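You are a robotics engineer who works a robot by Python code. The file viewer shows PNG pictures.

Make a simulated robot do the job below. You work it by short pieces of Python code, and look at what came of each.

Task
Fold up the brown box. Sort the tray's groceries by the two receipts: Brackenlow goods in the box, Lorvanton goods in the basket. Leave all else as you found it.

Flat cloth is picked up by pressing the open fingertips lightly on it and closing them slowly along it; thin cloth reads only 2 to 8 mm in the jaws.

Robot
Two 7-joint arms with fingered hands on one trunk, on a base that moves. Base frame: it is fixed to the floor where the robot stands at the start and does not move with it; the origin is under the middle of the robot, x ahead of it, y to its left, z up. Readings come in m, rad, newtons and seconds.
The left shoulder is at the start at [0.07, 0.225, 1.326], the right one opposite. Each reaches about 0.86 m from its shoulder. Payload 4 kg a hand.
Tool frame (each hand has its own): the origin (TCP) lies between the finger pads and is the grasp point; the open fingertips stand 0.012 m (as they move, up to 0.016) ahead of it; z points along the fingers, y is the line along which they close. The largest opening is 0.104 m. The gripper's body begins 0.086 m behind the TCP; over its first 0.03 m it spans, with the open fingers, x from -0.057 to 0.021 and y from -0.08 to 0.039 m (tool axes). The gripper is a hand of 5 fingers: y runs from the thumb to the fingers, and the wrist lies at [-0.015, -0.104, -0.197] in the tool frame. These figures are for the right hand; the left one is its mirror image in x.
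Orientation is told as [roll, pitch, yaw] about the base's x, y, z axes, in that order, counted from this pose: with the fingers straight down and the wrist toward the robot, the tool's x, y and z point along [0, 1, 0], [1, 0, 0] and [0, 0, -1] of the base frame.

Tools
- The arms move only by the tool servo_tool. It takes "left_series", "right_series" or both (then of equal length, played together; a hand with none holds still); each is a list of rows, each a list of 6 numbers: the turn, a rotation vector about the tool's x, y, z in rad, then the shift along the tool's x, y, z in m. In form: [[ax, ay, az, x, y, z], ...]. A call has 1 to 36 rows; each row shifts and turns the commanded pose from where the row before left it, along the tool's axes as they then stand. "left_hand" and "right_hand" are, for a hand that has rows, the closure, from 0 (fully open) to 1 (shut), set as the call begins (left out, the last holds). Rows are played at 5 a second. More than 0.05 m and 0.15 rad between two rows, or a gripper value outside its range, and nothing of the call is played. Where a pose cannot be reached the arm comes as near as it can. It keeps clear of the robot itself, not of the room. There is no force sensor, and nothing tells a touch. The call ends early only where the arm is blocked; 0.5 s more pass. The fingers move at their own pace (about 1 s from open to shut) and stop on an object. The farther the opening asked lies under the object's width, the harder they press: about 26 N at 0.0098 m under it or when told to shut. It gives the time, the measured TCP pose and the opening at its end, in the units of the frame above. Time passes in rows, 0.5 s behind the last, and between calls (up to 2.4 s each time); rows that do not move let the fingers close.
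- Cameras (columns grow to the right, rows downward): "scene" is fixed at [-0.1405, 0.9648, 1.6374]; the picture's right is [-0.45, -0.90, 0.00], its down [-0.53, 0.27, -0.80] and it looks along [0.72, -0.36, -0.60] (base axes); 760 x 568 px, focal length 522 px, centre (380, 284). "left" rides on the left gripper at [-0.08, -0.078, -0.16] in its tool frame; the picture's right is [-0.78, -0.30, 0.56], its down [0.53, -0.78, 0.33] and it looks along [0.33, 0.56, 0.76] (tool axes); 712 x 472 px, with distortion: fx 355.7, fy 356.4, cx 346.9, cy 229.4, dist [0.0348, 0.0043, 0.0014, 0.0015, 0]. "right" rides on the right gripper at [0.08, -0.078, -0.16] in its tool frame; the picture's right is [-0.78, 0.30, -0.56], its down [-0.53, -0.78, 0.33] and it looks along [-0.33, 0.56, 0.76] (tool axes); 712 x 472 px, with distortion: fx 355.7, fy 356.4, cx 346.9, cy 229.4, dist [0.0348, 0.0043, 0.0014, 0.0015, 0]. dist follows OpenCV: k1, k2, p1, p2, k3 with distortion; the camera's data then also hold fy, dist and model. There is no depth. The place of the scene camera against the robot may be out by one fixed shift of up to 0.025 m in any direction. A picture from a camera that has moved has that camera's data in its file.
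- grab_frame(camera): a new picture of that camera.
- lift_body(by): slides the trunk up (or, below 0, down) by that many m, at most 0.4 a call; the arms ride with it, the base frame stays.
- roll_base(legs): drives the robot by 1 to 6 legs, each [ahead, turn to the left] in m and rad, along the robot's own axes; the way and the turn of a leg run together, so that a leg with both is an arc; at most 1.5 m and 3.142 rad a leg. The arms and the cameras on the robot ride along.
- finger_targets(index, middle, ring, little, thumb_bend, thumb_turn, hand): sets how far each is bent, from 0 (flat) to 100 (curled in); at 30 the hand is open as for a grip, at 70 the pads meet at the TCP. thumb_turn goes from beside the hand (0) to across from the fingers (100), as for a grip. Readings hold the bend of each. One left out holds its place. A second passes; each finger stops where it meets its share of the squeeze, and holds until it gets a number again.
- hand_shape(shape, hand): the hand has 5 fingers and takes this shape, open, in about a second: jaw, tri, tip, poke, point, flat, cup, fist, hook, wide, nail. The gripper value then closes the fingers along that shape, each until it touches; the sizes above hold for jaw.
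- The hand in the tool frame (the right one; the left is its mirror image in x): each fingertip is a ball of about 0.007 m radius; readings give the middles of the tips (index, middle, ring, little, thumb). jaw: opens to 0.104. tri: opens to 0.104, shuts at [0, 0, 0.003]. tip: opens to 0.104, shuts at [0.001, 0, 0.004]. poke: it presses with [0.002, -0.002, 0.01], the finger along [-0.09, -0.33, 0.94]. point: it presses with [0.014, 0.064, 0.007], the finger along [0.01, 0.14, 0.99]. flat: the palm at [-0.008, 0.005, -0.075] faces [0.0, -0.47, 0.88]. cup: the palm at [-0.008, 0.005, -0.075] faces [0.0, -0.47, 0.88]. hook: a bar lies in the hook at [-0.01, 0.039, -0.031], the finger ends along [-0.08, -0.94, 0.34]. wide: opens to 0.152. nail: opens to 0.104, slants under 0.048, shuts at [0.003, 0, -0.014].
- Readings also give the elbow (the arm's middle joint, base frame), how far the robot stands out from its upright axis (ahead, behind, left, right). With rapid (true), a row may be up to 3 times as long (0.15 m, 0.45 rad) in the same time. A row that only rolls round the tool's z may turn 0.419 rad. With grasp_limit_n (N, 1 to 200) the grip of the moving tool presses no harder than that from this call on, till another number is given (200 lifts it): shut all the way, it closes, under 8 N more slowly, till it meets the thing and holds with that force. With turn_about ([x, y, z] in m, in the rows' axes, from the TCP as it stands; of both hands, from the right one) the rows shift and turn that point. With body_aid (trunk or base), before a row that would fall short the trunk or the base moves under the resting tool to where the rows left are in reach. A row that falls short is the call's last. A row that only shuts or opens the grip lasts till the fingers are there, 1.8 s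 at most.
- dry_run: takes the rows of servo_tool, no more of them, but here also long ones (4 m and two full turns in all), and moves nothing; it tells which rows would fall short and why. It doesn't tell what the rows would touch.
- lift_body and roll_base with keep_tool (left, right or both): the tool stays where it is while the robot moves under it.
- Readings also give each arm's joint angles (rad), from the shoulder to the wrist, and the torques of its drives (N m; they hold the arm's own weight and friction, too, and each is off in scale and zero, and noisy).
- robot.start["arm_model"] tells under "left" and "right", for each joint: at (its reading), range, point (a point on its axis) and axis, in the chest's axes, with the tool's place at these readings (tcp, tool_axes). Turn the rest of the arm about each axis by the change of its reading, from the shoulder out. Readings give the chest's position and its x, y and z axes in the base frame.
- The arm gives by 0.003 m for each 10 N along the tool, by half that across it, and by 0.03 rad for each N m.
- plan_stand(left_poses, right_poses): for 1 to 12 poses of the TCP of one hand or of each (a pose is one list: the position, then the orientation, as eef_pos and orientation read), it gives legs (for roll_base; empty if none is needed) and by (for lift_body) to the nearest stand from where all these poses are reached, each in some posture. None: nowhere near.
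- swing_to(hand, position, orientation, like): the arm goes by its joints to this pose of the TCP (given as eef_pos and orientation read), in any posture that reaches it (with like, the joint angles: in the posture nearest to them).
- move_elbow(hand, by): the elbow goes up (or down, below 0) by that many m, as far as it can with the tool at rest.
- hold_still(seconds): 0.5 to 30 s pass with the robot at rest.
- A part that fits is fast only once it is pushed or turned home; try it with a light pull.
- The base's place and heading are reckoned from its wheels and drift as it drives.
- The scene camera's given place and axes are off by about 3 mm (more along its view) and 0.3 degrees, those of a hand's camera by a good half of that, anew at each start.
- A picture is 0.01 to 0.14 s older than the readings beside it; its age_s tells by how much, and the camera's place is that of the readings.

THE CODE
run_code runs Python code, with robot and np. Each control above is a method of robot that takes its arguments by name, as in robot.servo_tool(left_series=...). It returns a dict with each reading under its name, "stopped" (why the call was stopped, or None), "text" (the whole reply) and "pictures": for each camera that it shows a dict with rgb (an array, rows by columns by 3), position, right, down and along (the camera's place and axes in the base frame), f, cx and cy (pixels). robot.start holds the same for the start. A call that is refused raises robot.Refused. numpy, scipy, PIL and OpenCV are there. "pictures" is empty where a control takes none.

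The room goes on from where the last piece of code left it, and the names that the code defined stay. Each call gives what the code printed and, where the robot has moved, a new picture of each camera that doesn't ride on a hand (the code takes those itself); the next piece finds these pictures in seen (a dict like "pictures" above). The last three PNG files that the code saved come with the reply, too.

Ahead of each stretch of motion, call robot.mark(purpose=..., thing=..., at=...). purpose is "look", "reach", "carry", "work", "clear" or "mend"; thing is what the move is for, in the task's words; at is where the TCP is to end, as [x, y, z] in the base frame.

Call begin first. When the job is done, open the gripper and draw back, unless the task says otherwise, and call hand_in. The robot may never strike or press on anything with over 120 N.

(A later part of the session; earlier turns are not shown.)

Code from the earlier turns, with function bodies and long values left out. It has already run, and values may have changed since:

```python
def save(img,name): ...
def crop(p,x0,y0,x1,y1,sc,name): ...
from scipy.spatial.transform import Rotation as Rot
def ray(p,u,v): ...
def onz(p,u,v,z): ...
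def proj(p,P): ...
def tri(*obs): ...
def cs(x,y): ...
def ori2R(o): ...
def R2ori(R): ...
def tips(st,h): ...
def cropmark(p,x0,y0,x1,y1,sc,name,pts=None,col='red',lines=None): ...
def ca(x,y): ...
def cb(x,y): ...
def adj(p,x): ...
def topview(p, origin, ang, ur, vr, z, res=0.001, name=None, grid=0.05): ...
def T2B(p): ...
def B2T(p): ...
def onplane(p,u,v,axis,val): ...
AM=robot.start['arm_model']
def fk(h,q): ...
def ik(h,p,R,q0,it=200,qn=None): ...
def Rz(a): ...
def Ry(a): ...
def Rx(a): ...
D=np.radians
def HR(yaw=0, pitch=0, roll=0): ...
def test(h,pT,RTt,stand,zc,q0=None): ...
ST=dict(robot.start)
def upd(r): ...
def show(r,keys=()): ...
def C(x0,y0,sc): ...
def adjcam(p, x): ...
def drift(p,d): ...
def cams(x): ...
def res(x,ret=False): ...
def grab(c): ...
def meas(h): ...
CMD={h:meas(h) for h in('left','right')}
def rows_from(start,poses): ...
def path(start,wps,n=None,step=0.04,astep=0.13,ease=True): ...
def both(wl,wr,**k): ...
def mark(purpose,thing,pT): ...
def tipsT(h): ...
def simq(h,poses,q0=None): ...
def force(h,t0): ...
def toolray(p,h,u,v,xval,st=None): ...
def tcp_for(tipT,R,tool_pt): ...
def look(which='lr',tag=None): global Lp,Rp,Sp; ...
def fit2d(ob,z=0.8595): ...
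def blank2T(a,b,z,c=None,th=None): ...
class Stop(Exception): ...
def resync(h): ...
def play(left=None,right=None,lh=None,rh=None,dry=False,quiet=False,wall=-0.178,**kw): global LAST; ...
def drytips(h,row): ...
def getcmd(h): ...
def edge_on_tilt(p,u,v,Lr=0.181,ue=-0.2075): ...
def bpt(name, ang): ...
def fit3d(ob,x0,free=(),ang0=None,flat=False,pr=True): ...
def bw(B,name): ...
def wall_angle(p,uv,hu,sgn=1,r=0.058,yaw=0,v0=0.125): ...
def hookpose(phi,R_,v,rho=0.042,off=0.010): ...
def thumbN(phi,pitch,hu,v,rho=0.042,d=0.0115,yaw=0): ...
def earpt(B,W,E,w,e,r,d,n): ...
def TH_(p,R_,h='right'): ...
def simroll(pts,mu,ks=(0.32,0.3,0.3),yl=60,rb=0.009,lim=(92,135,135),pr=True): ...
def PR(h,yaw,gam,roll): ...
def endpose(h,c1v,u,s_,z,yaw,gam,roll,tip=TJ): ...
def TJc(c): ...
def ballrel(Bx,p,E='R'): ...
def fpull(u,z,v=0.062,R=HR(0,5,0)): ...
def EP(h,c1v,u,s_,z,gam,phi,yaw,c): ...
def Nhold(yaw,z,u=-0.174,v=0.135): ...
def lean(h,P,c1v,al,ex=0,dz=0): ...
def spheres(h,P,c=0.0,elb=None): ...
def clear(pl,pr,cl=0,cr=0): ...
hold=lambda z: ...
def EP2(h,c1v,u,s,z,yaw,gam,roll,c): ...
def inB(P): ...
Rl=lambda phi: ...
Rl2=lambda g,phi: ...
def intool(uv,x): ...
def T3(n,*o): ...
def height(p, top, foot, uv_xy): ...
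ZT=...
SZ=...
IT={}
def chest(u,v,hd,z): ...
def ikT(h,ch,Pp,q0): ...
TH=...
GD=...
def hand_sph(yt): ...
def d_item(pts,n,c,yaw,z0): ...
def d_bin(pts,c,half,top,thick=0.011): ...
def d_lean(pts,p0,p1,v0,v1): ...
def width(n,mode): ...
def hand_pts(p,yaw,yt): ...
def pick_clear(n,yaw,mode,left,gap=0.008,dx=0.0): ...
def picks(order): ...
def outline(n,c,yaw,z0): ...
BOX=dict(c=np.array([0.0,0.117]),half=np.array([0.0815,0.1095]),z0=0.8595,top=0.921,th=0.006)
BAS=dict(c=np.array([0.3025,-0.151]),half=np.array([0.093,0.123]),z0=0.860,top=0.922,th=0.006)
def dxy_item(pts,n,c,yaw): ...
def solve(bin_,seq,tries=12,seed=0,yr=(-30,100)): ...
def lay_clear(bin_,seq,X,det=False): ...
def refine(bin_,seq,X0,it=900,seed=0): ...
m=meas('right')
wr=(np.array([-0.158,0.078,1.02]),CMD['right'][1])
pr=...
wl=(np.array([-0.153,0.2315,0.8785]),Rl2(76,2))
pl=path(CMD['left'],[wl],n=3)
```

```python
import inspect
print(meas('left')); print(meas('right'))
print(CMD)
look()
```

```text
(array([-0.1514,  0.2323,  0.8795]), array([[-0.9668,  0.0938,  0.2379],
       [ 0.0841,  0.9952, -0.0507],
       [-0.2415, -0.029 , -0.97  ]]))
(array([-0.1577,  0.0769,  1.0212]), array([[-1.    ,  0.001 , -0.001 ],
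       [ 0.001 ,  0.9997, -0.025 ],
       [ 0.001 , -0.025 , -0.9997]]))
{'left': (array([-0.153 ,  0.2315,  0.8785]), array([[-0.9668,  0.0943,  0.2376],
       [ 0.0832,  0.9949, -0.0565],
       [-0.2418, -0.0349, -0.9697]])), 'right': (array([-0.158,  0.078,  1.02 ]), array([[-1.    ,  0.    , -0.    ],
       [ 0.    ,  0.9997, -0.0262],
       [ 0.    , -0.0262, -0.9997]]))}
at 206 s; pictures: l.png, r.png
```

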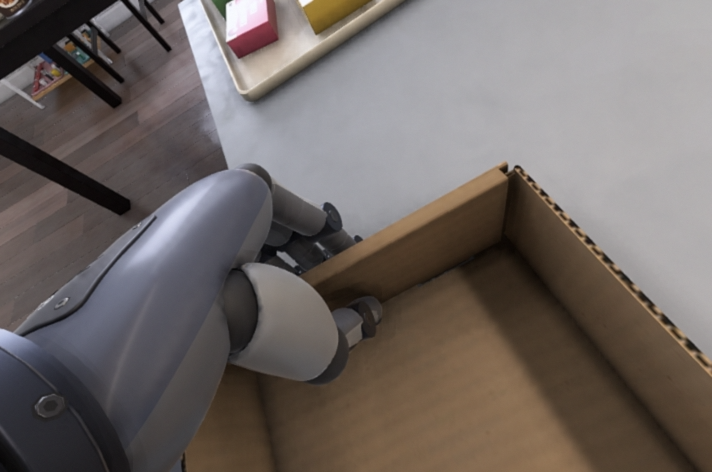

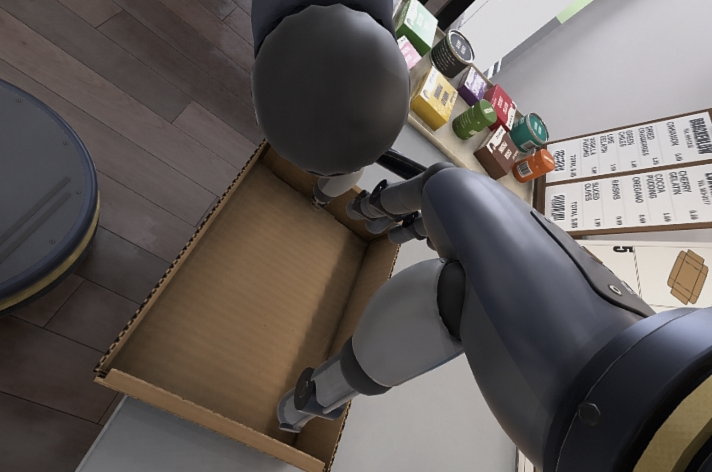

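```python
save(Sp['rgb'],'s.png')
print(BOX,BAS,GD,ZT,SZ,TH)
clear([CMD['left']],[CMD['right']],1,0)
print(ST['left_joint angles'],ST['right_joint angles'])
print(B2T(ST['left_elbow']),B2T(ST['right_elbow']))
print({k:v for k,v in ST.items() if 'base' in k or 'stands' in k})
```

```text
{'c': array([0.   , 0.117]), 'half': array([0.0815, 0.1095]), 'z0': 0.8595, 'top': 0.921, 'th': 0.006} {'c': array([ 0.3025, -0.151 ]), 'half': array([0.093, 0.123]), 'z0': 0.86, 'top': 0.922, 'th': 0.006} {'lime': 0.008, 'van': 0.008, 'cocoa': 0.008, 'cherry': 0.008, 'cran': 0.004, 'rais': 0.004, 'olives': 0.011, 'chiles': 0.011, 'oreg': 0.01, 'cinn': 0.01} {'lime': 0.889, 'van': 0.889, 'cocoa': 0.889, 'cherry': 0.889, 'cran': 0.881, 'rais': 0.881, 'olives': 0.906, 'chiles': 0.906, 'oreg': 0.921, 'cinn': 0.921} {'lime': (0.062, 0.084), 'van': (0.062, 0.084), 'cocoa': (0.062, 0.084), 'cherry': (0.062, 0.084), 'cran': (0.047, 0.064), 'rais': (0.047, 0.064), 'olives': 0.069, 'chiles': 0.069, 'oreg': 0.042, 'cinn': 0.042} {'lime': 0.027, 'van': 0.027, 'cocoa': 0.027, 'cherry': 0.027, 'cran': 0.019, 'rais': 0.019, 'olives': 0.044, 'chiles': 0.044, 'oreg': 0.059, 'cinn': 0.059}
clear mm [-22] worst (0, 15) r elbow -0.176 ik 0.0
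[0.735, 0.01, -1.18, 1.248, 0.122, -1.95, 2.52] [0.766, 0.494, -0.644, 1.578, 1.332, -1.552, -0.881]
[-0.3844  0.4036  1.0843] [-0.3954 -0.1756  1.1202]
{'stands out': [0.589, 0.27, 0.308, 0.451]}
at 206 s; pictures: s.png
```

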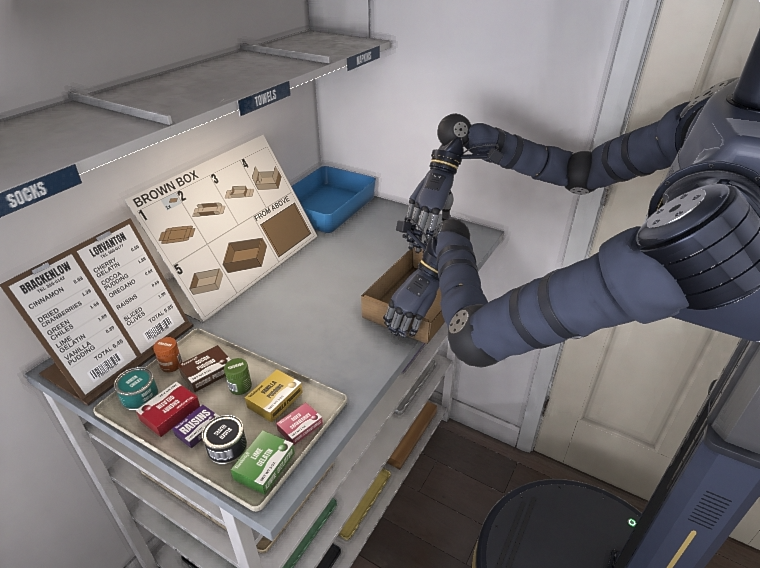

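```python
for wps in [[((-0.15,0.05,1.025),HR(78)),((-0.13,0.0,1.05),HR(40))],[((-0.152,0.05,1.025),HR(80)),((-0.14,-0.02,1.05),HR(30))],[((-0.152,0.05,1.025),HR(80)),((-0.14,0.01,1.05),HR(30))]]:
    pr=path(CMD['right'],wps)
    ol,orr=clear([CMD['left']],pr,1,0.3)
    print([o[2][1].round(3) for o in orr],orr[-1][0].round(2))
print(robot.start['arm_model']['right'].keys())
print([j['range'] for j in robot.start['arm_model']['right']['joints']] if 'joints' in robot.start['arm_model']['right'] else robot.start['arm_model']['right'])
```

```text
clear mm [-2, 15, 26, 38, 52, 66, 79, 84] worst (0, 13) r elbow -0.225 ik 0.0
[np.float64(-0.184), np.float64(-0.196), np.float64(-0.205), np.float64(-0.213), np.float64(-0.219), np.float64(-0.223), np.float64(-0.225), np.float64(-0.225)] [ 0.62  0.66 -0.47  1.84  0.98 -1.39 -0.09]
clear mm [-1, 17, 29, 42, 56, 70, 83, 95, 106, 109] worst (0, 13) r elbow -0.237 ik 0.0
[np.float64(-0.184), np.float64(-0.197), np.float64(-0.207), np.float64(-0.216), np.float64(-0.224), np.float64(-0.23), np.float64(-0.234), np.float64(-0.237), np.float64(-0.237), np.float64(-0.236)] [ 0.55  0.7  -0.43  1.92  0.88 -1.4   0.09]
clear mm [0, 17, 25, 33, 42, 52, 61, 70, 78, 81] worst (0, 13) r elbow -0.223 ik 0.0
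[np.float64(-0.185), np.float64(-0.197), np.float64(-0.205), np.float64(-0.212), np.float64(-0.217), np.float64(-0.22), np.float64(-0.222), np.float64(-0.223), np.float64(-0.221), np.float64(-0.219)] [ 0.58  0.64 -0.48  1.93  0.82 -1.43  0.14]
dict_keys(['at', 'range', 'point', 'axis', 'slides', 'tcp', 'tool_axes'])
{'at': [0.1782, -0.10943, -0.8402, 2.27347, -0.45221, -1.98182, 0.56968], 'range': [[-1.15192, 2.96706], [-0.40143, 2.56563], [-2.56563, 2.56563], [0.03491, 2.51327], [-2.86234, 2.86234], [-2.00713, 2.00713], [-3.00197, 3.00197]], 'point': [[0.0699, -0.1553, 0.0], [0.0699, -0.2253, 0.0], [0.0873, -0.2145, -0.0968], [0.1409, -0.1744, -0.3188], [0.1892, -0.1141, -0.2534], [0.2685, -0.0099, -0.0882], [0.3016, -0.0099, -0.1322]], 'axis': [[0.0, -1.0, -0.0002], [-0.9841, 0.0, -0.1774], [0.1764, 0.1094, -0.9782], [0.7459, -0.6633, 0.0603], [0.3762, 0.4943, 0.7837], [0.4307, -0.8422, 0.3244], [0.6018, 0.0001, -0.7987]], 'slides': [False, False, False, False, False, False, False], 'tcp': [0.3729, 0.0051, -0.2855], 'tool_axes': [[0.0, 1.0, 0.0001], [1.0, 0.0, 0.0], [0.0, 0.0001, -1.0]]}
at 206 s; pictures: none, as the robot has not moved
```

```python
import itertools,io,contextlib
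res=[]
for u,v,z,yw,rl in itertools.product([-0.14,-0.10,-0.06,-0.02],[0.06,0.03,0.0],[1.03,1.07],[90,60,30],[0,10,-10]):
    pr=path(CMD['right'],[((-0.155,0.066,1.023),HR(88)),((u,v,z),HR(yw,0,rl))])
    orr=simq('right',pr);ev=min(o[2][1] for o in orr)
    A=spheres('left',CMD['left'],1,B2T(ST['left_elbow']));cl=[]
    for b,y in zip(pr,orr):
        Bs=spheres('right',b,0.44,y[2]);cl.append(min(np.linalg.norm(p-q)-r-s for p,r in A for q,s in Bs))
    res.append((round(ev,3),round(min(cl),3),round(cl[-1],3),u,v,z,yw,rl,len(pr),round(max(o[1] for o in orr),4)))
for r_ in sorted([r for r in res if r[1]>-0.003 and r[2]>0.03],reverse=True)[:20]: print([float(x) for x in r_])
```

```text
[-0.18, 0.019, 0.04, -0.1, 0.03, 1.03, 90.0, 10.0, 2.0, 0.0]
[-0.182, 0.004, 0.046, -0.06, 0.06, 1.07, 90.0, 10.0, 4.0, 0.0002]
[-0.182, 0.003, 0.038, -0.06, 0.06, 1.03, 90.0, 10.0, 4.0, 0.0]
[-0.183, 0.017, 0.037, -0.14, 0.03, 1.03, 90.0, 10.0, 2.0, 0.0]
[-0.183, 0.004, 0.046, -0.06, 0.06, 1.07, 90.0, 0.0, 4.0, 0.0001]
[-0.183, 0.004, 0.033, -0.06, 0.06, 1.03, 90.0, 0.0, 4.0, 0.0001]
[-0.183, 0.003, 0.077, -0.02, 0.06, 1.07, 90.0, 10.0, 6.0, 0.0016]
[-0.183, 0.003, 0.072, -0.02, 0.06, 1.03, 90.0, 10.0, 5.0, 0.0066]
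[-0.183, 0.003, 0.067, -0.02, 0.06, 1.03, 90.0, 0.0, 5.0, 0.0]
[-0.184, 0.019, 0.049, -0.14, 0.03, 1.07, 90.0, 10.0, 2.0, 0.0001]
[-0.184, 0.007, 0.058, -0.06, 0.03, 1.03, 90.0, 10.0, 4.0, 0.0]
[-0.184, 0.005, 0.095, -0.02, 0.03, 1.07, 90.0, 10.0, 6.0, 0.0029]
[-0.184, 0.005, 0.087, -0.02, 0.03, 1.03, 90.0, 10.0, 6.0, 0.008]
[-0.184, 0.005, 0.083, -0.02, 0.03, 1.03, 90.0, 0.0, 6.0, 0.0001]
[-0.184, 0.005, 0.07, -0.06, 0.03, 1.07, 90.0, 10.0, 5.0, 0.0001]
[-0.184, 0.005, 0.054, -0.1, 0.03, 1.07, 90.0, 10.0, 4.0, 0.0001]
[-0.184, 0.004, 0.094, -0.02, 0.06, 1.07, 60.0, 10.0, 6.0, 0.0]
[-0.184, 0.004, 0.093, -0.02, 0.06, 1.07, 60.0, 0.0, 6.0, 0.0]
[-0.184, 0.004, 0.061, -0.02, 0.06, 1.03, 90.0, -10.0, 5.0, 0.0001]
[-0.184, 0.004, 0.061, -0.06, 0.06, 1.07, 60.0, 10.0, 6.0, 0.0]
at 206 s; pictures: none, as the robot has not moved
```

```python
pr=path(CMD['right'],[((-0.155,0.064,1.019),HR(89,0,2)),((-0.10,0.025,1.005),HR(88,0,8))],n=4)
ol,orr=clear([CMD['left']],pr,1,0.44)
print([p[0].round(3) for p in pr],[float(o[2][1].round(3)) for o in orr])
```

```text
clear mm [5, 23, 38, 45] worst (0, 15) r elbow -0.181 ik 0.0
[array([-0.155,  0.063,  1.019]), array([-0.141,  0.044,  1.015]), array([-0.115,  0.029,  1.009]), array([-0.1  ,  0.025,  1.005])] [-0.181, -0.18, -0.168, -0.158]
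at 206 s; pictures: none, as the robot has not moved
```

```python
mark('clear','brown box',pr[-1][0])
r=play(right=pr,rh=0.44,wall=-0.186)
look()
```

```text
t 207.2 stopped None
left T [-0.1513  0.2321  0.8795] rpyT [-14.    1.7  84.6] open 0.0102 jaw elbow [-0.384  0.404  1.084]
   q [0.735, 0.01, -1.18, 1.248, 0.122, -1.948, 2.52] tau [13.64, -5.55, 4.25, 4.58, -0.31, -0.01, 0.01]
right T [-0.1027  0.0251  1.0061] rpyT [ 8.1  0.  88.3] open 0.0544 jaw elbow [-0.358 -0.156  1.151]
   q [0.922, 0.429, -0.634, 1.1, 1.41, -1.637, -1.108] tau [17.33, 3.03, 4.72, 5.27, 0.66, 0.27, 0.01]
base [-0.6806  0.1939] 0.05 chest z 1.3255
  err left [1.7 0.6 1. ] [ 0.3 -0.   0. ]
  err right [-2.7  0.1  1.1] [0.  0.1 0.3]
at 207 s; pictures: scene, l.png, r.png
```

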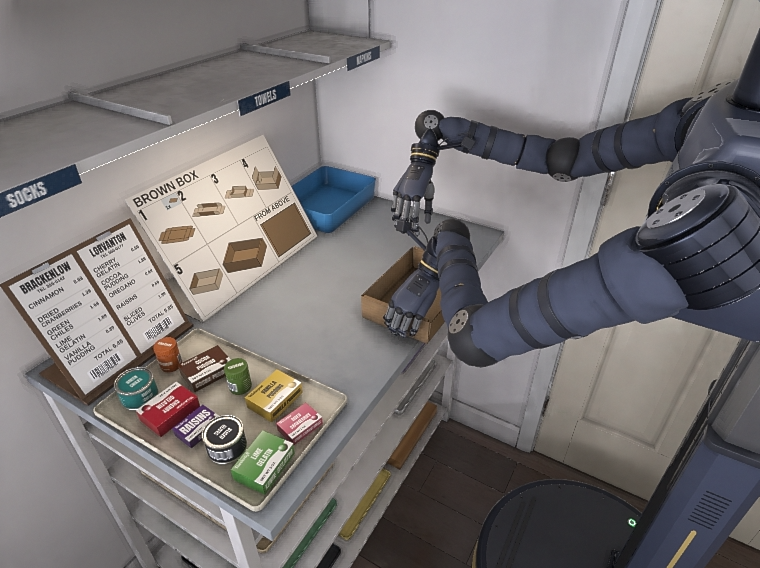

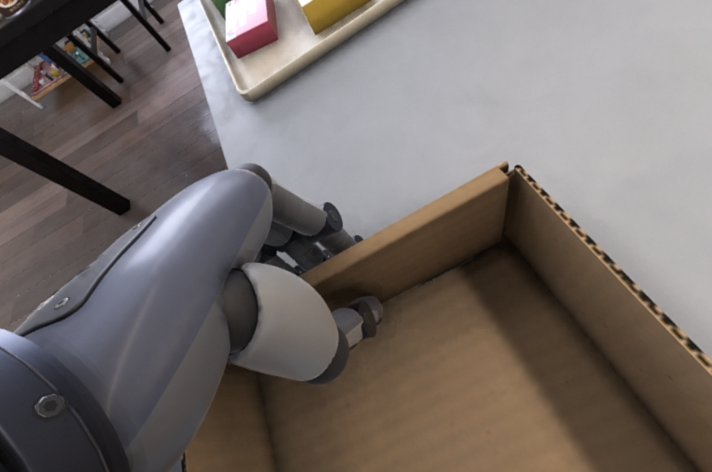

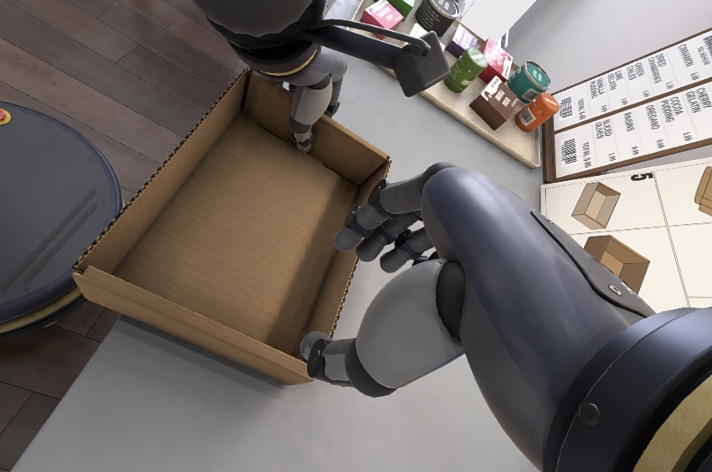

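```python
lines=[[T2B((-0.207,v,z)) for v in(-0.28,0.72)] for z in(0.857,0.6,0.35,0.1,0.0)]+[[T2B((-0.207,v,z)) for z in(0,0.857)] for v in(-0.28,0.72)]
th=np.linspace(0,2*np.pi,40)
lines+=[[T2B((-0.6806+0.27*np.cos(a),0.194+0.27*np.sin(a),0.25)) for a in th],[T2B((-0.525+0.27*np.cos(a),0.194+0.27*np.sin(a),0.25)) for a in th]]
cropmark(Sp,200,200,700,568,2.4,'a.png',lines=lines)
crop(Rp,200,50,420,230,5,'b.png')
crop(Lp,300,140,560,340,4,'c.png')
```

```text
at 207 s; pictures: a.png, b.png, c.png
```

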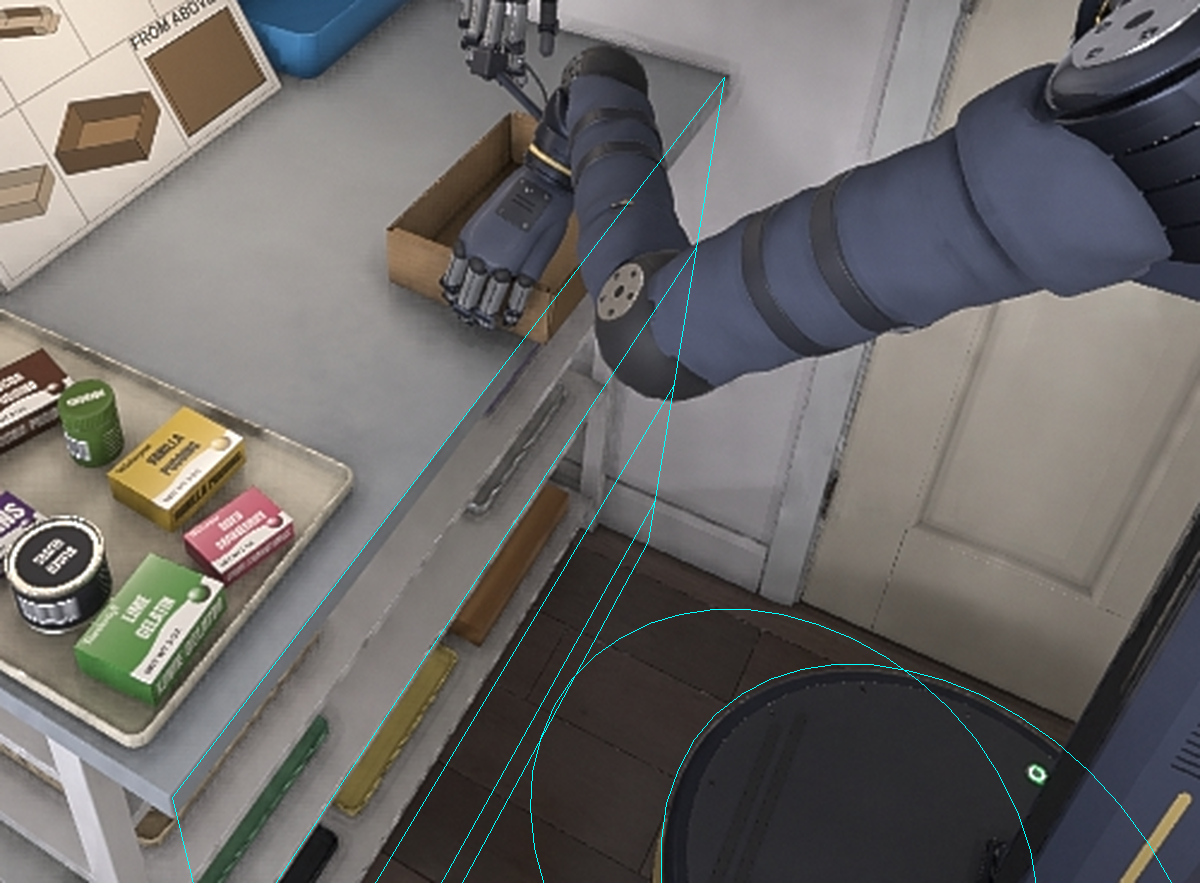

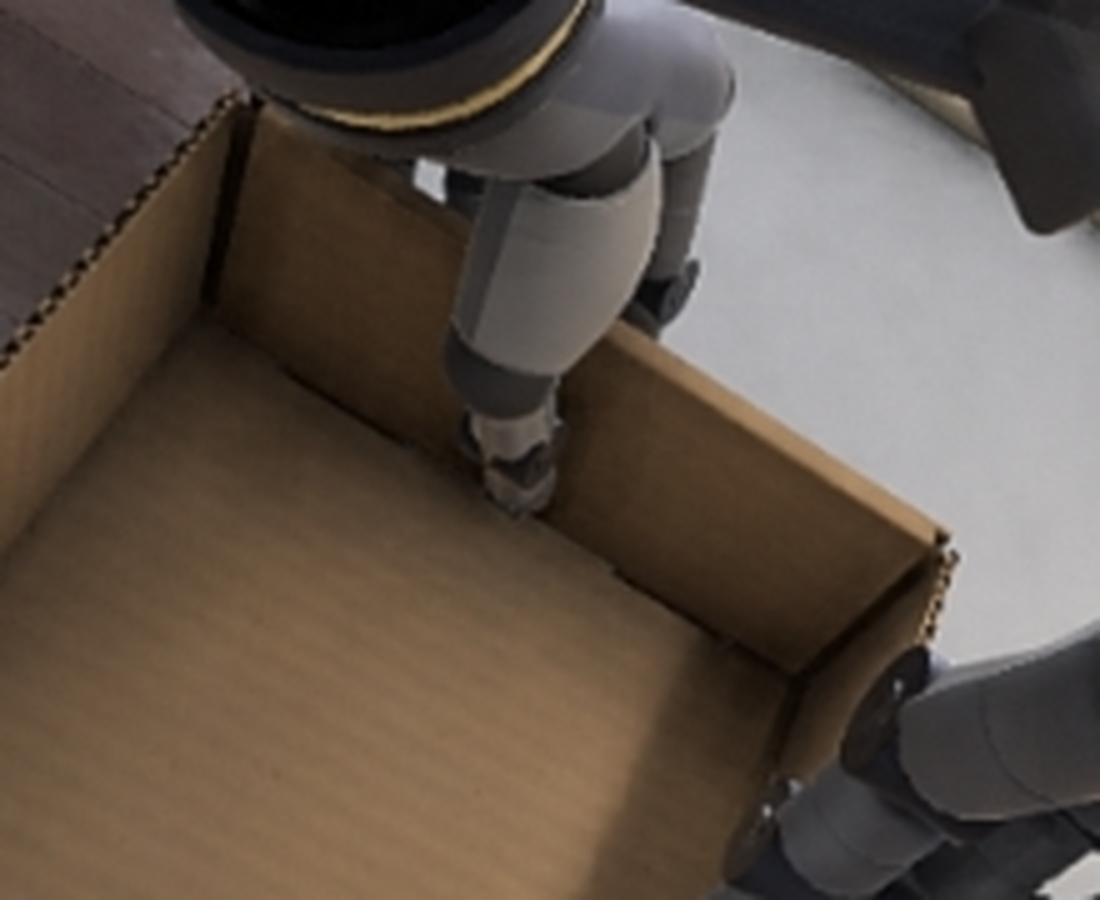

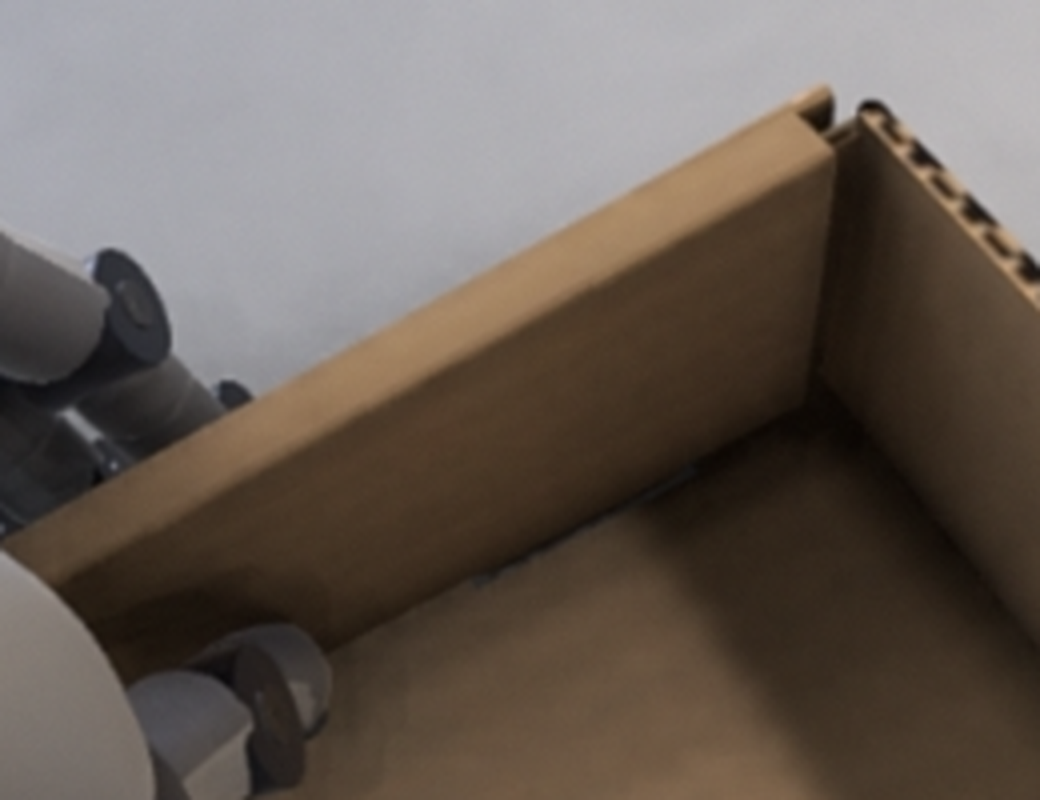

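```python
mark('carry','brown box',(0.004,0.232,0.8795))
r=upd(robot.roll_base(legs=[[0.155,0]]));show(r)
print(r['text'][-400:])
look()
```

```text
t 209.2 stopped None
left T [0.0019 0.2313 0.8775] rpyT [-14.    1.7  84.7] open 0.009 jaw elbow [-0.228  0.403  1.085]
   q [0.735, 0.009, -1.18, 1.246, 0.122, -1.95, 2.52] tau [13.05, -5.28, 4.51, 4.44, -0.37, -0.11, 0.06]
right T [0.0518 0.0243 1.0052] rpyT [ 8.1  0.2 88.3] open 0.0572 jaw elbow [-0.207 -0.158  1.152]
   q [0.92, 0.431, -0.634, 1.103, 1.408, -1.635, -1.108] tau [17.55, 2.68, 4.86, 5.25, 0.77, 0.19, -0.02]
base [-0.5246  0.1976] 0.05 chest z 1.326
1, -0.634, 1.103, 1.408, -1.635, -1.108]
right_joint torques: [17.55, 2.68, 4.86, 5.25, 0.77, 0.19, -0.02]
right_elbow: [0.7766, 0.1854, 1.152]
trunk travel left (down, up): [-0.82, 0.12]
robot x, y, heading: [0.3166, 0.3117, 0.575]
stands out: [0.67, 0.27, 0.308, 0.429]
chest position: [0.3158, 0.3079, 1.326]
chest axes: [[0.8411, 0.541, 0.0008], [-0.541, 0.8411, 0.0001], [-0.0006, -0.0005, 1.0]]
at 209 s; pictures: scene, l.png, r.png
```

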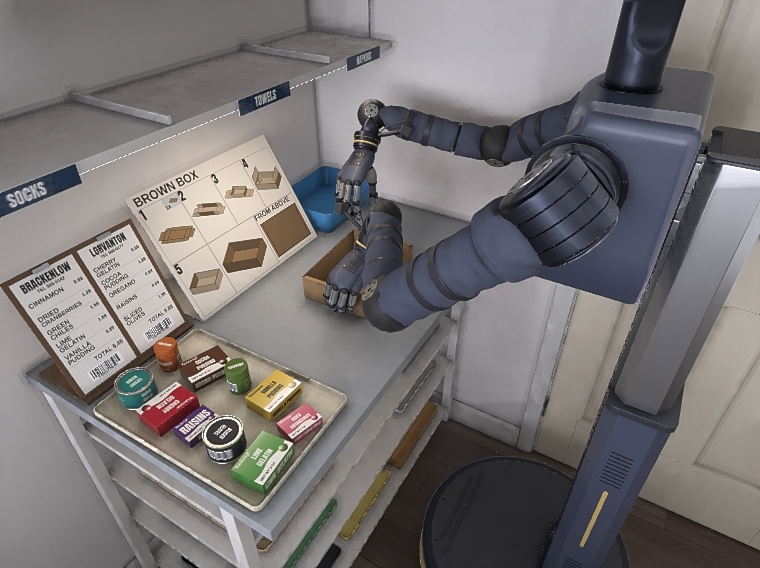

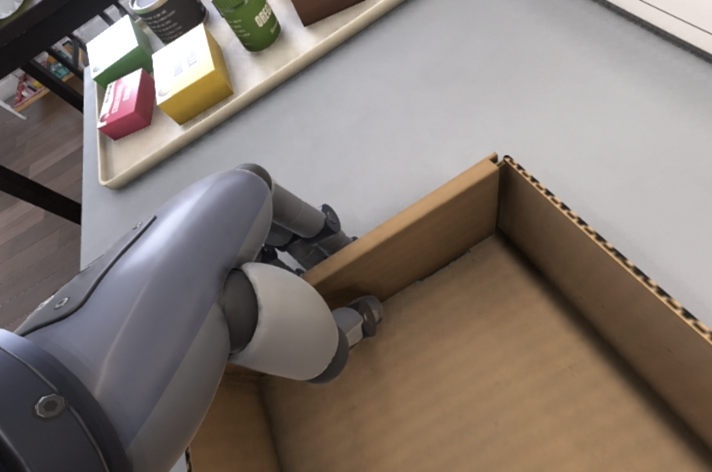

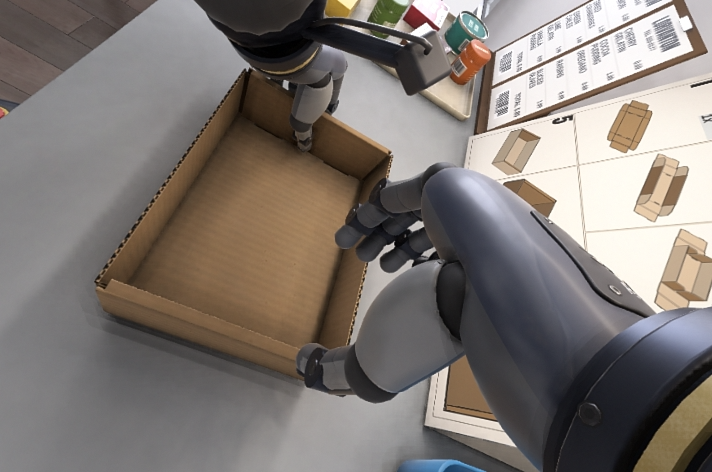

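```python
for h in('left','right'): CMD[h]=getcmd(h);print(h,CMD[h][0],meas(h)[0],np.degrees(Rot.from_matrix(meas(h)[1]@CMD[h][1].T).as_rotvec()).round(1))
crop(Rp,70,50,420,410,3,'a.png')
crop(Lp,300,130,560,330,4,'b.png')
crop(Sp,280,210,440,340,6,'c.png')
```

```text
left [0.0011 0.2318 0.8794] [0.0019 0.2313 0.8775] [ 0.  0. -0.]
right [0.0523 0.0245 1.005 ] [0.0518 0.0243 1.0052] [-0.1  0.1 -0.1]
at 209 s; pictures: scene, a.png, b.png, c.png
```

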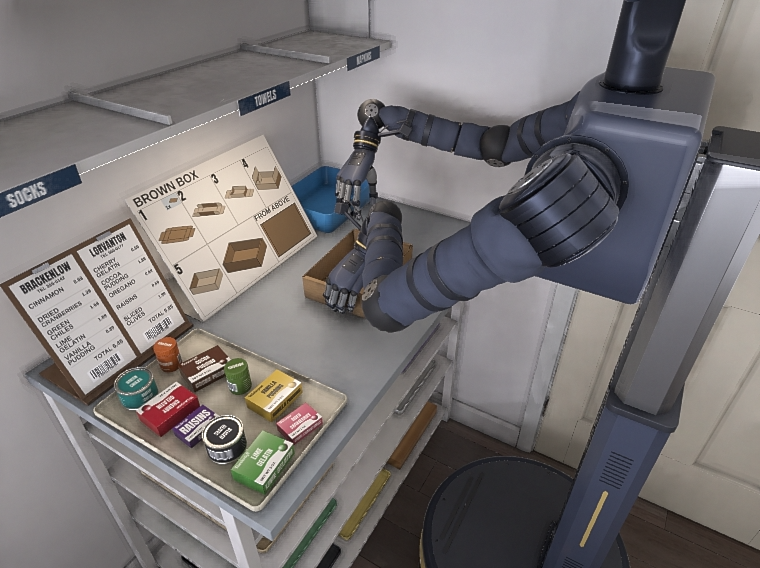

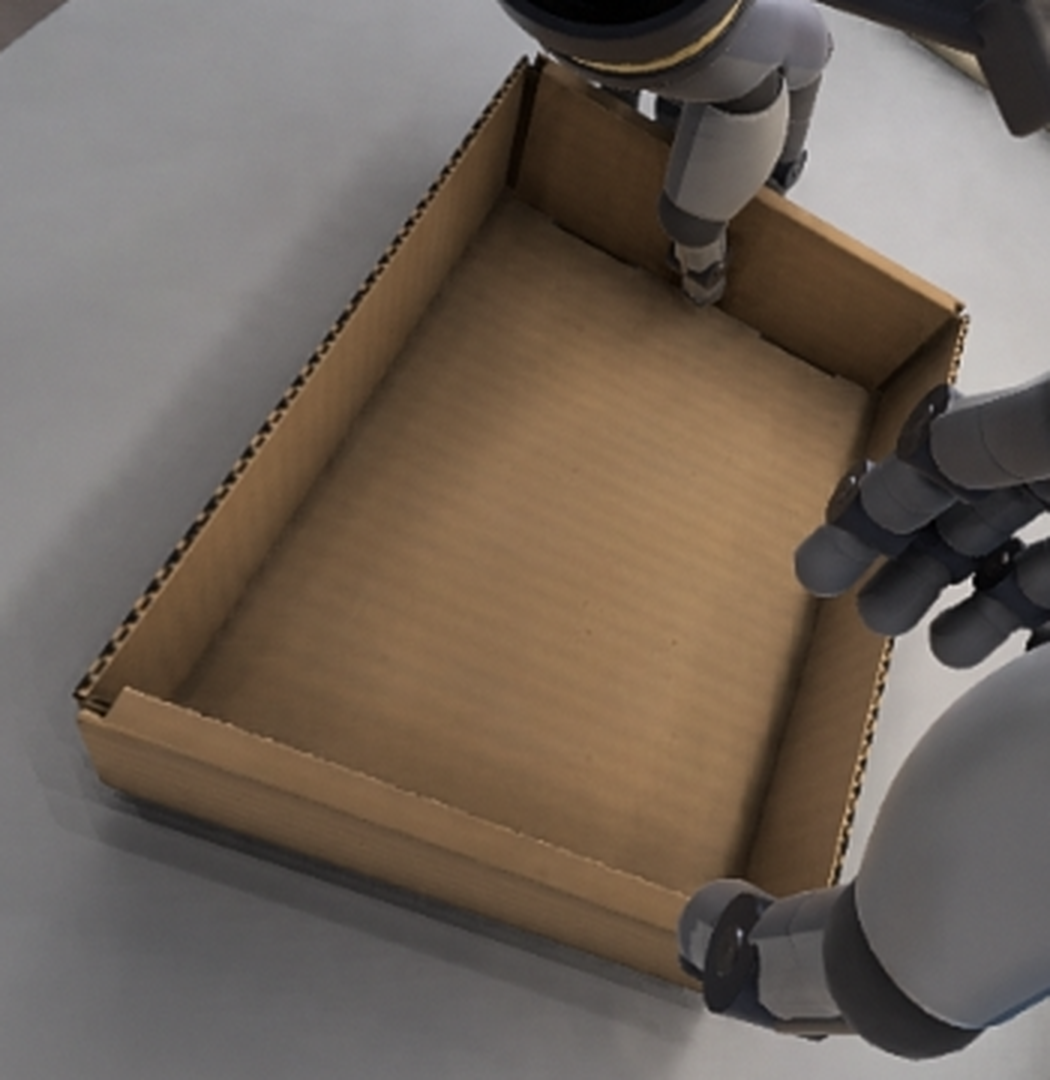

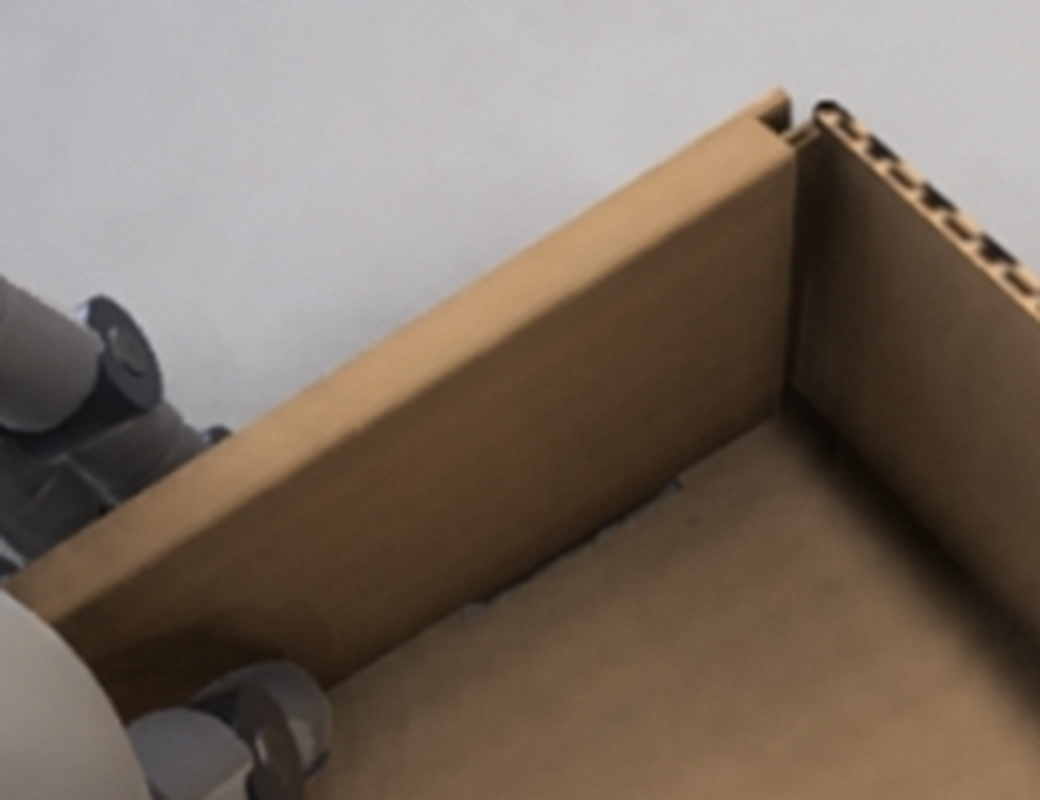

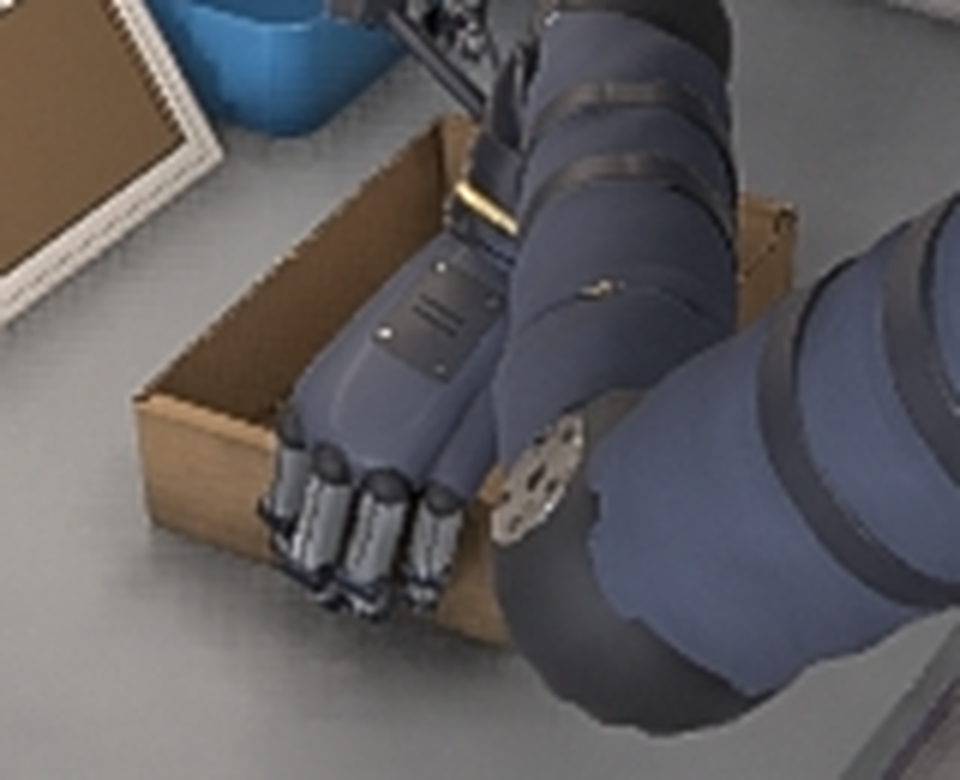

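```python
mark('clear','brown box',CMD['left'][0])
r=play(left=[CMD['left']],lh=0.62)
look('')
crop(Rp,70,50,420,410,3,'a.png')
crop(Lp,240,130,560,400,3.4,'b.png')
```

```text
t 211.2 stopped None
left T [0.0013 0.2312 0.8779] rpyT [-13.9   1.8  84.7] open 0.0388 jaw elbow [-0.228  0.408  1.086]
   q [0.731, 0.014, -1.178, 1.257, 0.122, -1.953, 2.52] tau [13.73, -4.66, 4.64, 5.51, -0.63, -0.63, 0.07]
right T [0.0529 0.024  1.004 ] rpyT [ 8.2  0.2 88.3] open 0.0572 jaw elbow [-0.207 -0.158  1.152]
   q [0.92, 0.431, -0.634, 1.103, 1.408, -1.635, -1.108] tau [17.72, 2.64, 4.87, 4.93, 0.75, 0.19, -0.01]
base [-0.5247  0.1975] 0.05 chest z 1.3264
  err left [ 0.2 -0.6 -1.5] [-0.1  0.1 -0. ]
  err right [ 0.7 -0.5 -1. ] [-0.1  0.1 -0.1]
at 211 s; pictures: scene, a.png, b.png
```

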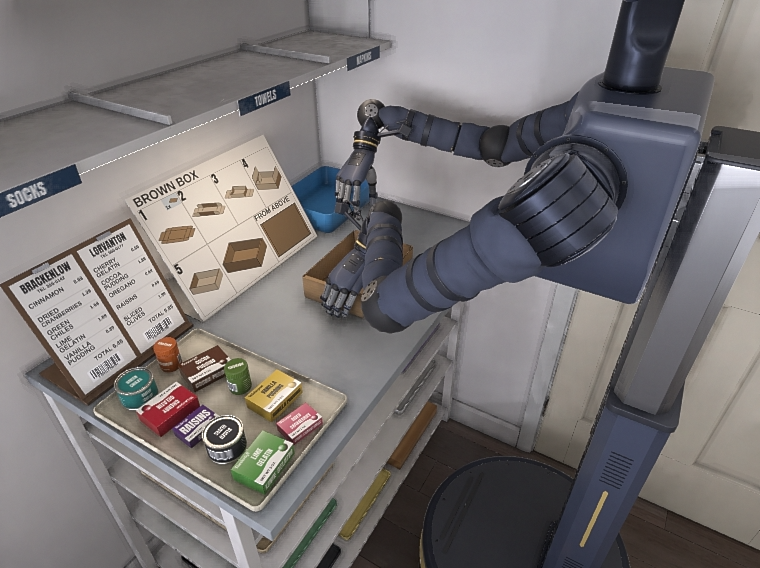

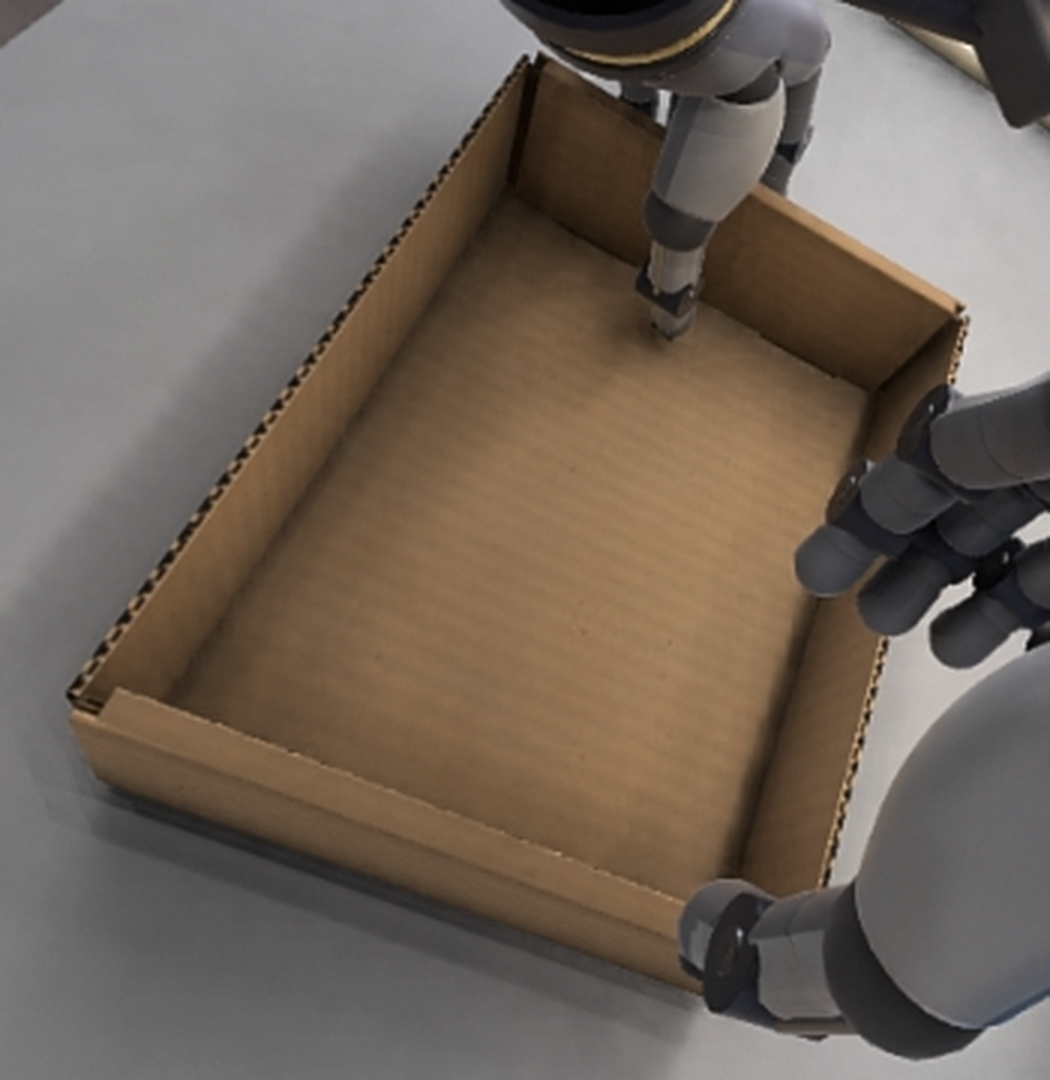

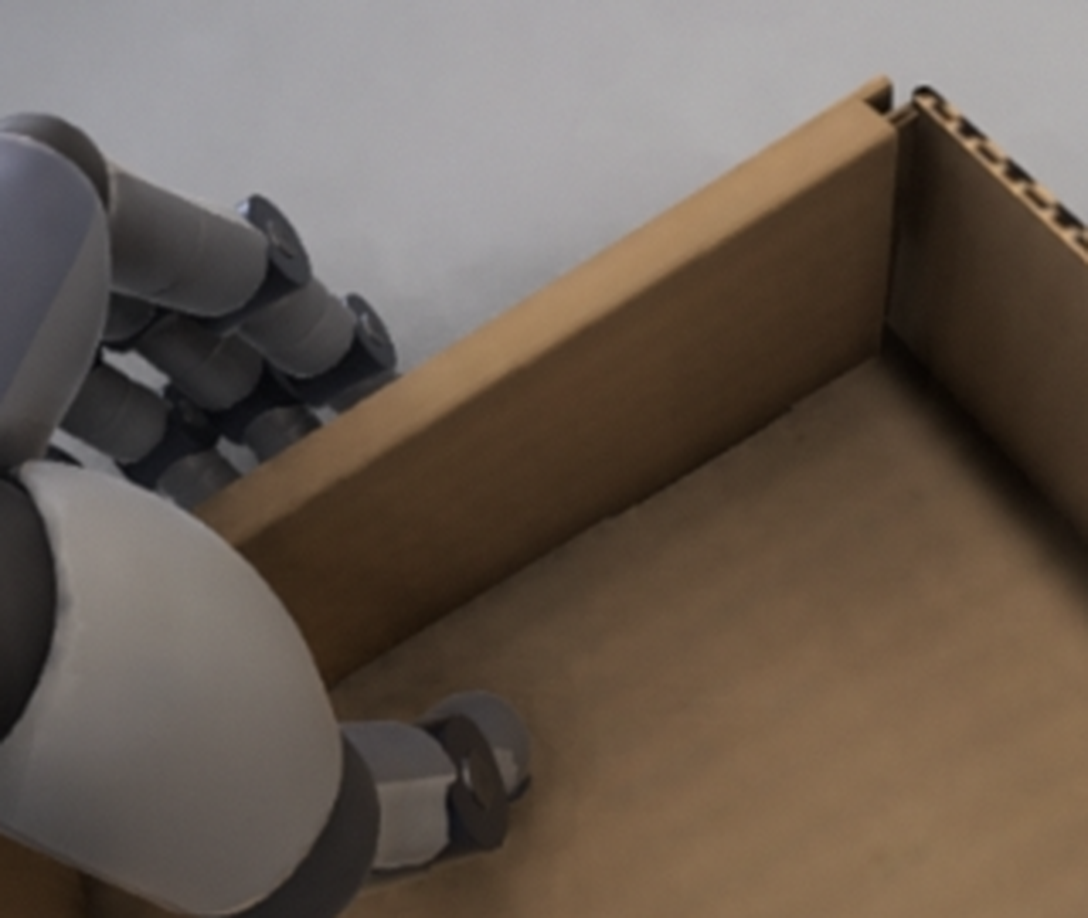

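```python
c3=C(70,50,3)
P=[B2T(onz(Rp,*c3(*q),0.921)) for q in[(72,706),(533,56),(964,308)]]
print(P)
e1=P[1]-P[0];e2=P[2]-P[1];print(np.linalg.norm(e1),np.linalg.norm(e2),np.degrees(np.arctan2(e1[1],e1[0]))-90,np.degrees(np.arctan2(e2[1],e2[0])),(P[0]+P[2])/2)
```

```text
[array([-0.0681, -0.0013,  0.921 ]), array([-0.0753,  0.23  ,  0.921 ]), array([0.0896, 0.238 , 0.921 ])]
0.23142506128538728 0.16513213711106575 1.7876927257370312 2.7699649041593712 [0.0108 0.1184 0.921 ]
at 211 s; pictures: none, as the robot has not moved
```

```python
L0=CMD['left']
pl=path(L0,[(L0[0]+[-0.008,0.001,0.035],L0[1]),(L0[0]+[-0.02,0.008,0.075],L0[1]),((-0.17,0.39,1.02),HR(60,0,-8))])
for tgt,yw in[((0.05,0.03,1.03),45),((0.055,0.02,1.03),35),((0.06,0.0,1.03),40)]:
    pr=path(CMD['right'],[(tgt,HR(yw))],n=len(pl))
    ol,orr=clear(pl,pr,0.62,0.44)
print(len(pl),[o[0].round(2) for o in ol[-1:]],ol[-1][2].round(3))
pr=path(CMD['right'],[((0.055,0.02,1.03),HR(35))],n=len(pl));q0=simq('right',pr)[-1][0]
SEQ=[('oreg',75,'BAS',(0.338,-0.057),-14),('olives',80,'BAS',(0.27,-0.07),-29),('van',87,'BOX',(0.03,0.084),92),('lime',3,'BOX',(0.03,0.084),2),('cran',74,'BOX',(-0.037,0.125),92),('chiles',65,'BOX',(0.02,0.184),6),('cinn',80,'BOX',(-0.03,0.062),121),('rais',82,'BAS',(0.284,-0.133),0),('cocoa',-17,'BAS',(0.276,-0.205),0),('cherry',-6,'BAS',(0.276,-0.205),0)]
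def simall(hd,z,u=-0.5247,v=0.1975,pr_=True):
    ch=chest(u,v,hd,z);q=q0.copy();A=Rz(D(hd));cur=(np.array([u,v,0])+A@(np.array([0.055,0.02,0])-[u,v,0])+[0,0,1.03+z-1.326],HR(35+hd));rg=np.array(AM['right']['range']);worst=0
    for n,yw,b,c,yw2 in SEQ:
        pk=np.r_[IT[n]['c'],ZT[n]-GD[n]];pc=np.r_[c,ZT[n]-GD[n]]
        o=[]
        for w in[(np.r_[pk[:2],0.97],HR(yw)),(pk,HR(yw)),(np.r_[pk[:2],0.98],HR(yw)),(np.r_[pc[:2],0.98],HR(yw2)),(pc,HR(yw2)),(np.r_[pc[:2],0.96],HR(yw2))]:
            for P_ in path(cur,[w]):
                q,e,el,wr=ikT('right',ch,P_,q);o.append((e,el[1],np.minimum(q-rg[:,0],rg[:,1]-q),q.copy(),el[2]))
            cur=w
        mg=np.min([x[2] for x in o],0);worst=max(worst,max(x[0] for x in o))
        if pr_: print(n,'ik %.4f'%max(x[0] for x in o),'elbow v %.3f z %.2f'%(min(x[1] for x in o),max(x[4] for x in o)),'margin',mg.round(2))
    return worst
simall(58,1.28)
```

```text
clear mm [50, 71, 91, 109, 131, 150, 162, 182, 209, 224] worst (0, 11) r elbow -0.202 ik 0.0023
clear mm [51, 73, 95, 114, 138, 145, 156, 175, 202, 218] worst (0, 11) r elbow -0.205 ik 0.0023
clear mm [52, 75, 100, 121, 147, 163, 178, 200, 230, 246] worst (0, 11) r elbow -0.213 ik 0.0023
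10 [array([ 1.42,  0.71, -1.94,  2.47,  0.84, -1.97,  2.9 ])] [-0.197  0.618  1.28 ]
oreg ik 0.0001 elbow v -0.086 z 1.15 margin [0.56 1.03 1.58 0.57 1.99 0.69 2.5 ]
olives ik 0.0002 elbow v -0.112 z 1.17 margin [0.39 0.88 1.46 0.39 2.11 0.64 2.02]
van ik 0.0001 elbow v -0.120 z 1.48 margin [0.35 0.24 1.25 0.3  1.43 0.76 2.16]
lime ik 0.8256 elbow v -0.167 z 1.46 margin [0.02 0.02 0.81 0.02 0.02 0.02 0.68]
cran ik 0.3791 elbow v -0.164 z 1.22 margin [0.02 0.92 1.41 0.02 0.11 0.49 0.02]
chiles ik 0.3127 elbow v -0.152 z 1.43 margin [0.02 0.02 0.6  0.02 0.02 0.7  0.02]
cinn ik 0.5232 elbow v -0.107 z 1.31 margin [0.45 0.67 0.74 0.07 0.15 0.02 0.02]
rais ik 0.4676 elbow v -0.149 z 1.35 margin [0.52 0.32 0.02 0.45 0.73 0.1  0.02]
cocoa ik 0.2185 elbow v -0.158 z 1.29 margin [0.56 0.39 0.4  0.49 0.47 0.49 0.02]
cherry ik 0.2185 elbow v -0.157 z 1.28 margin [0.56 0.39 0.4  0.49 0.46 0.6  0.02]
at 211 s; pictures: none, as the robot has not moved
```

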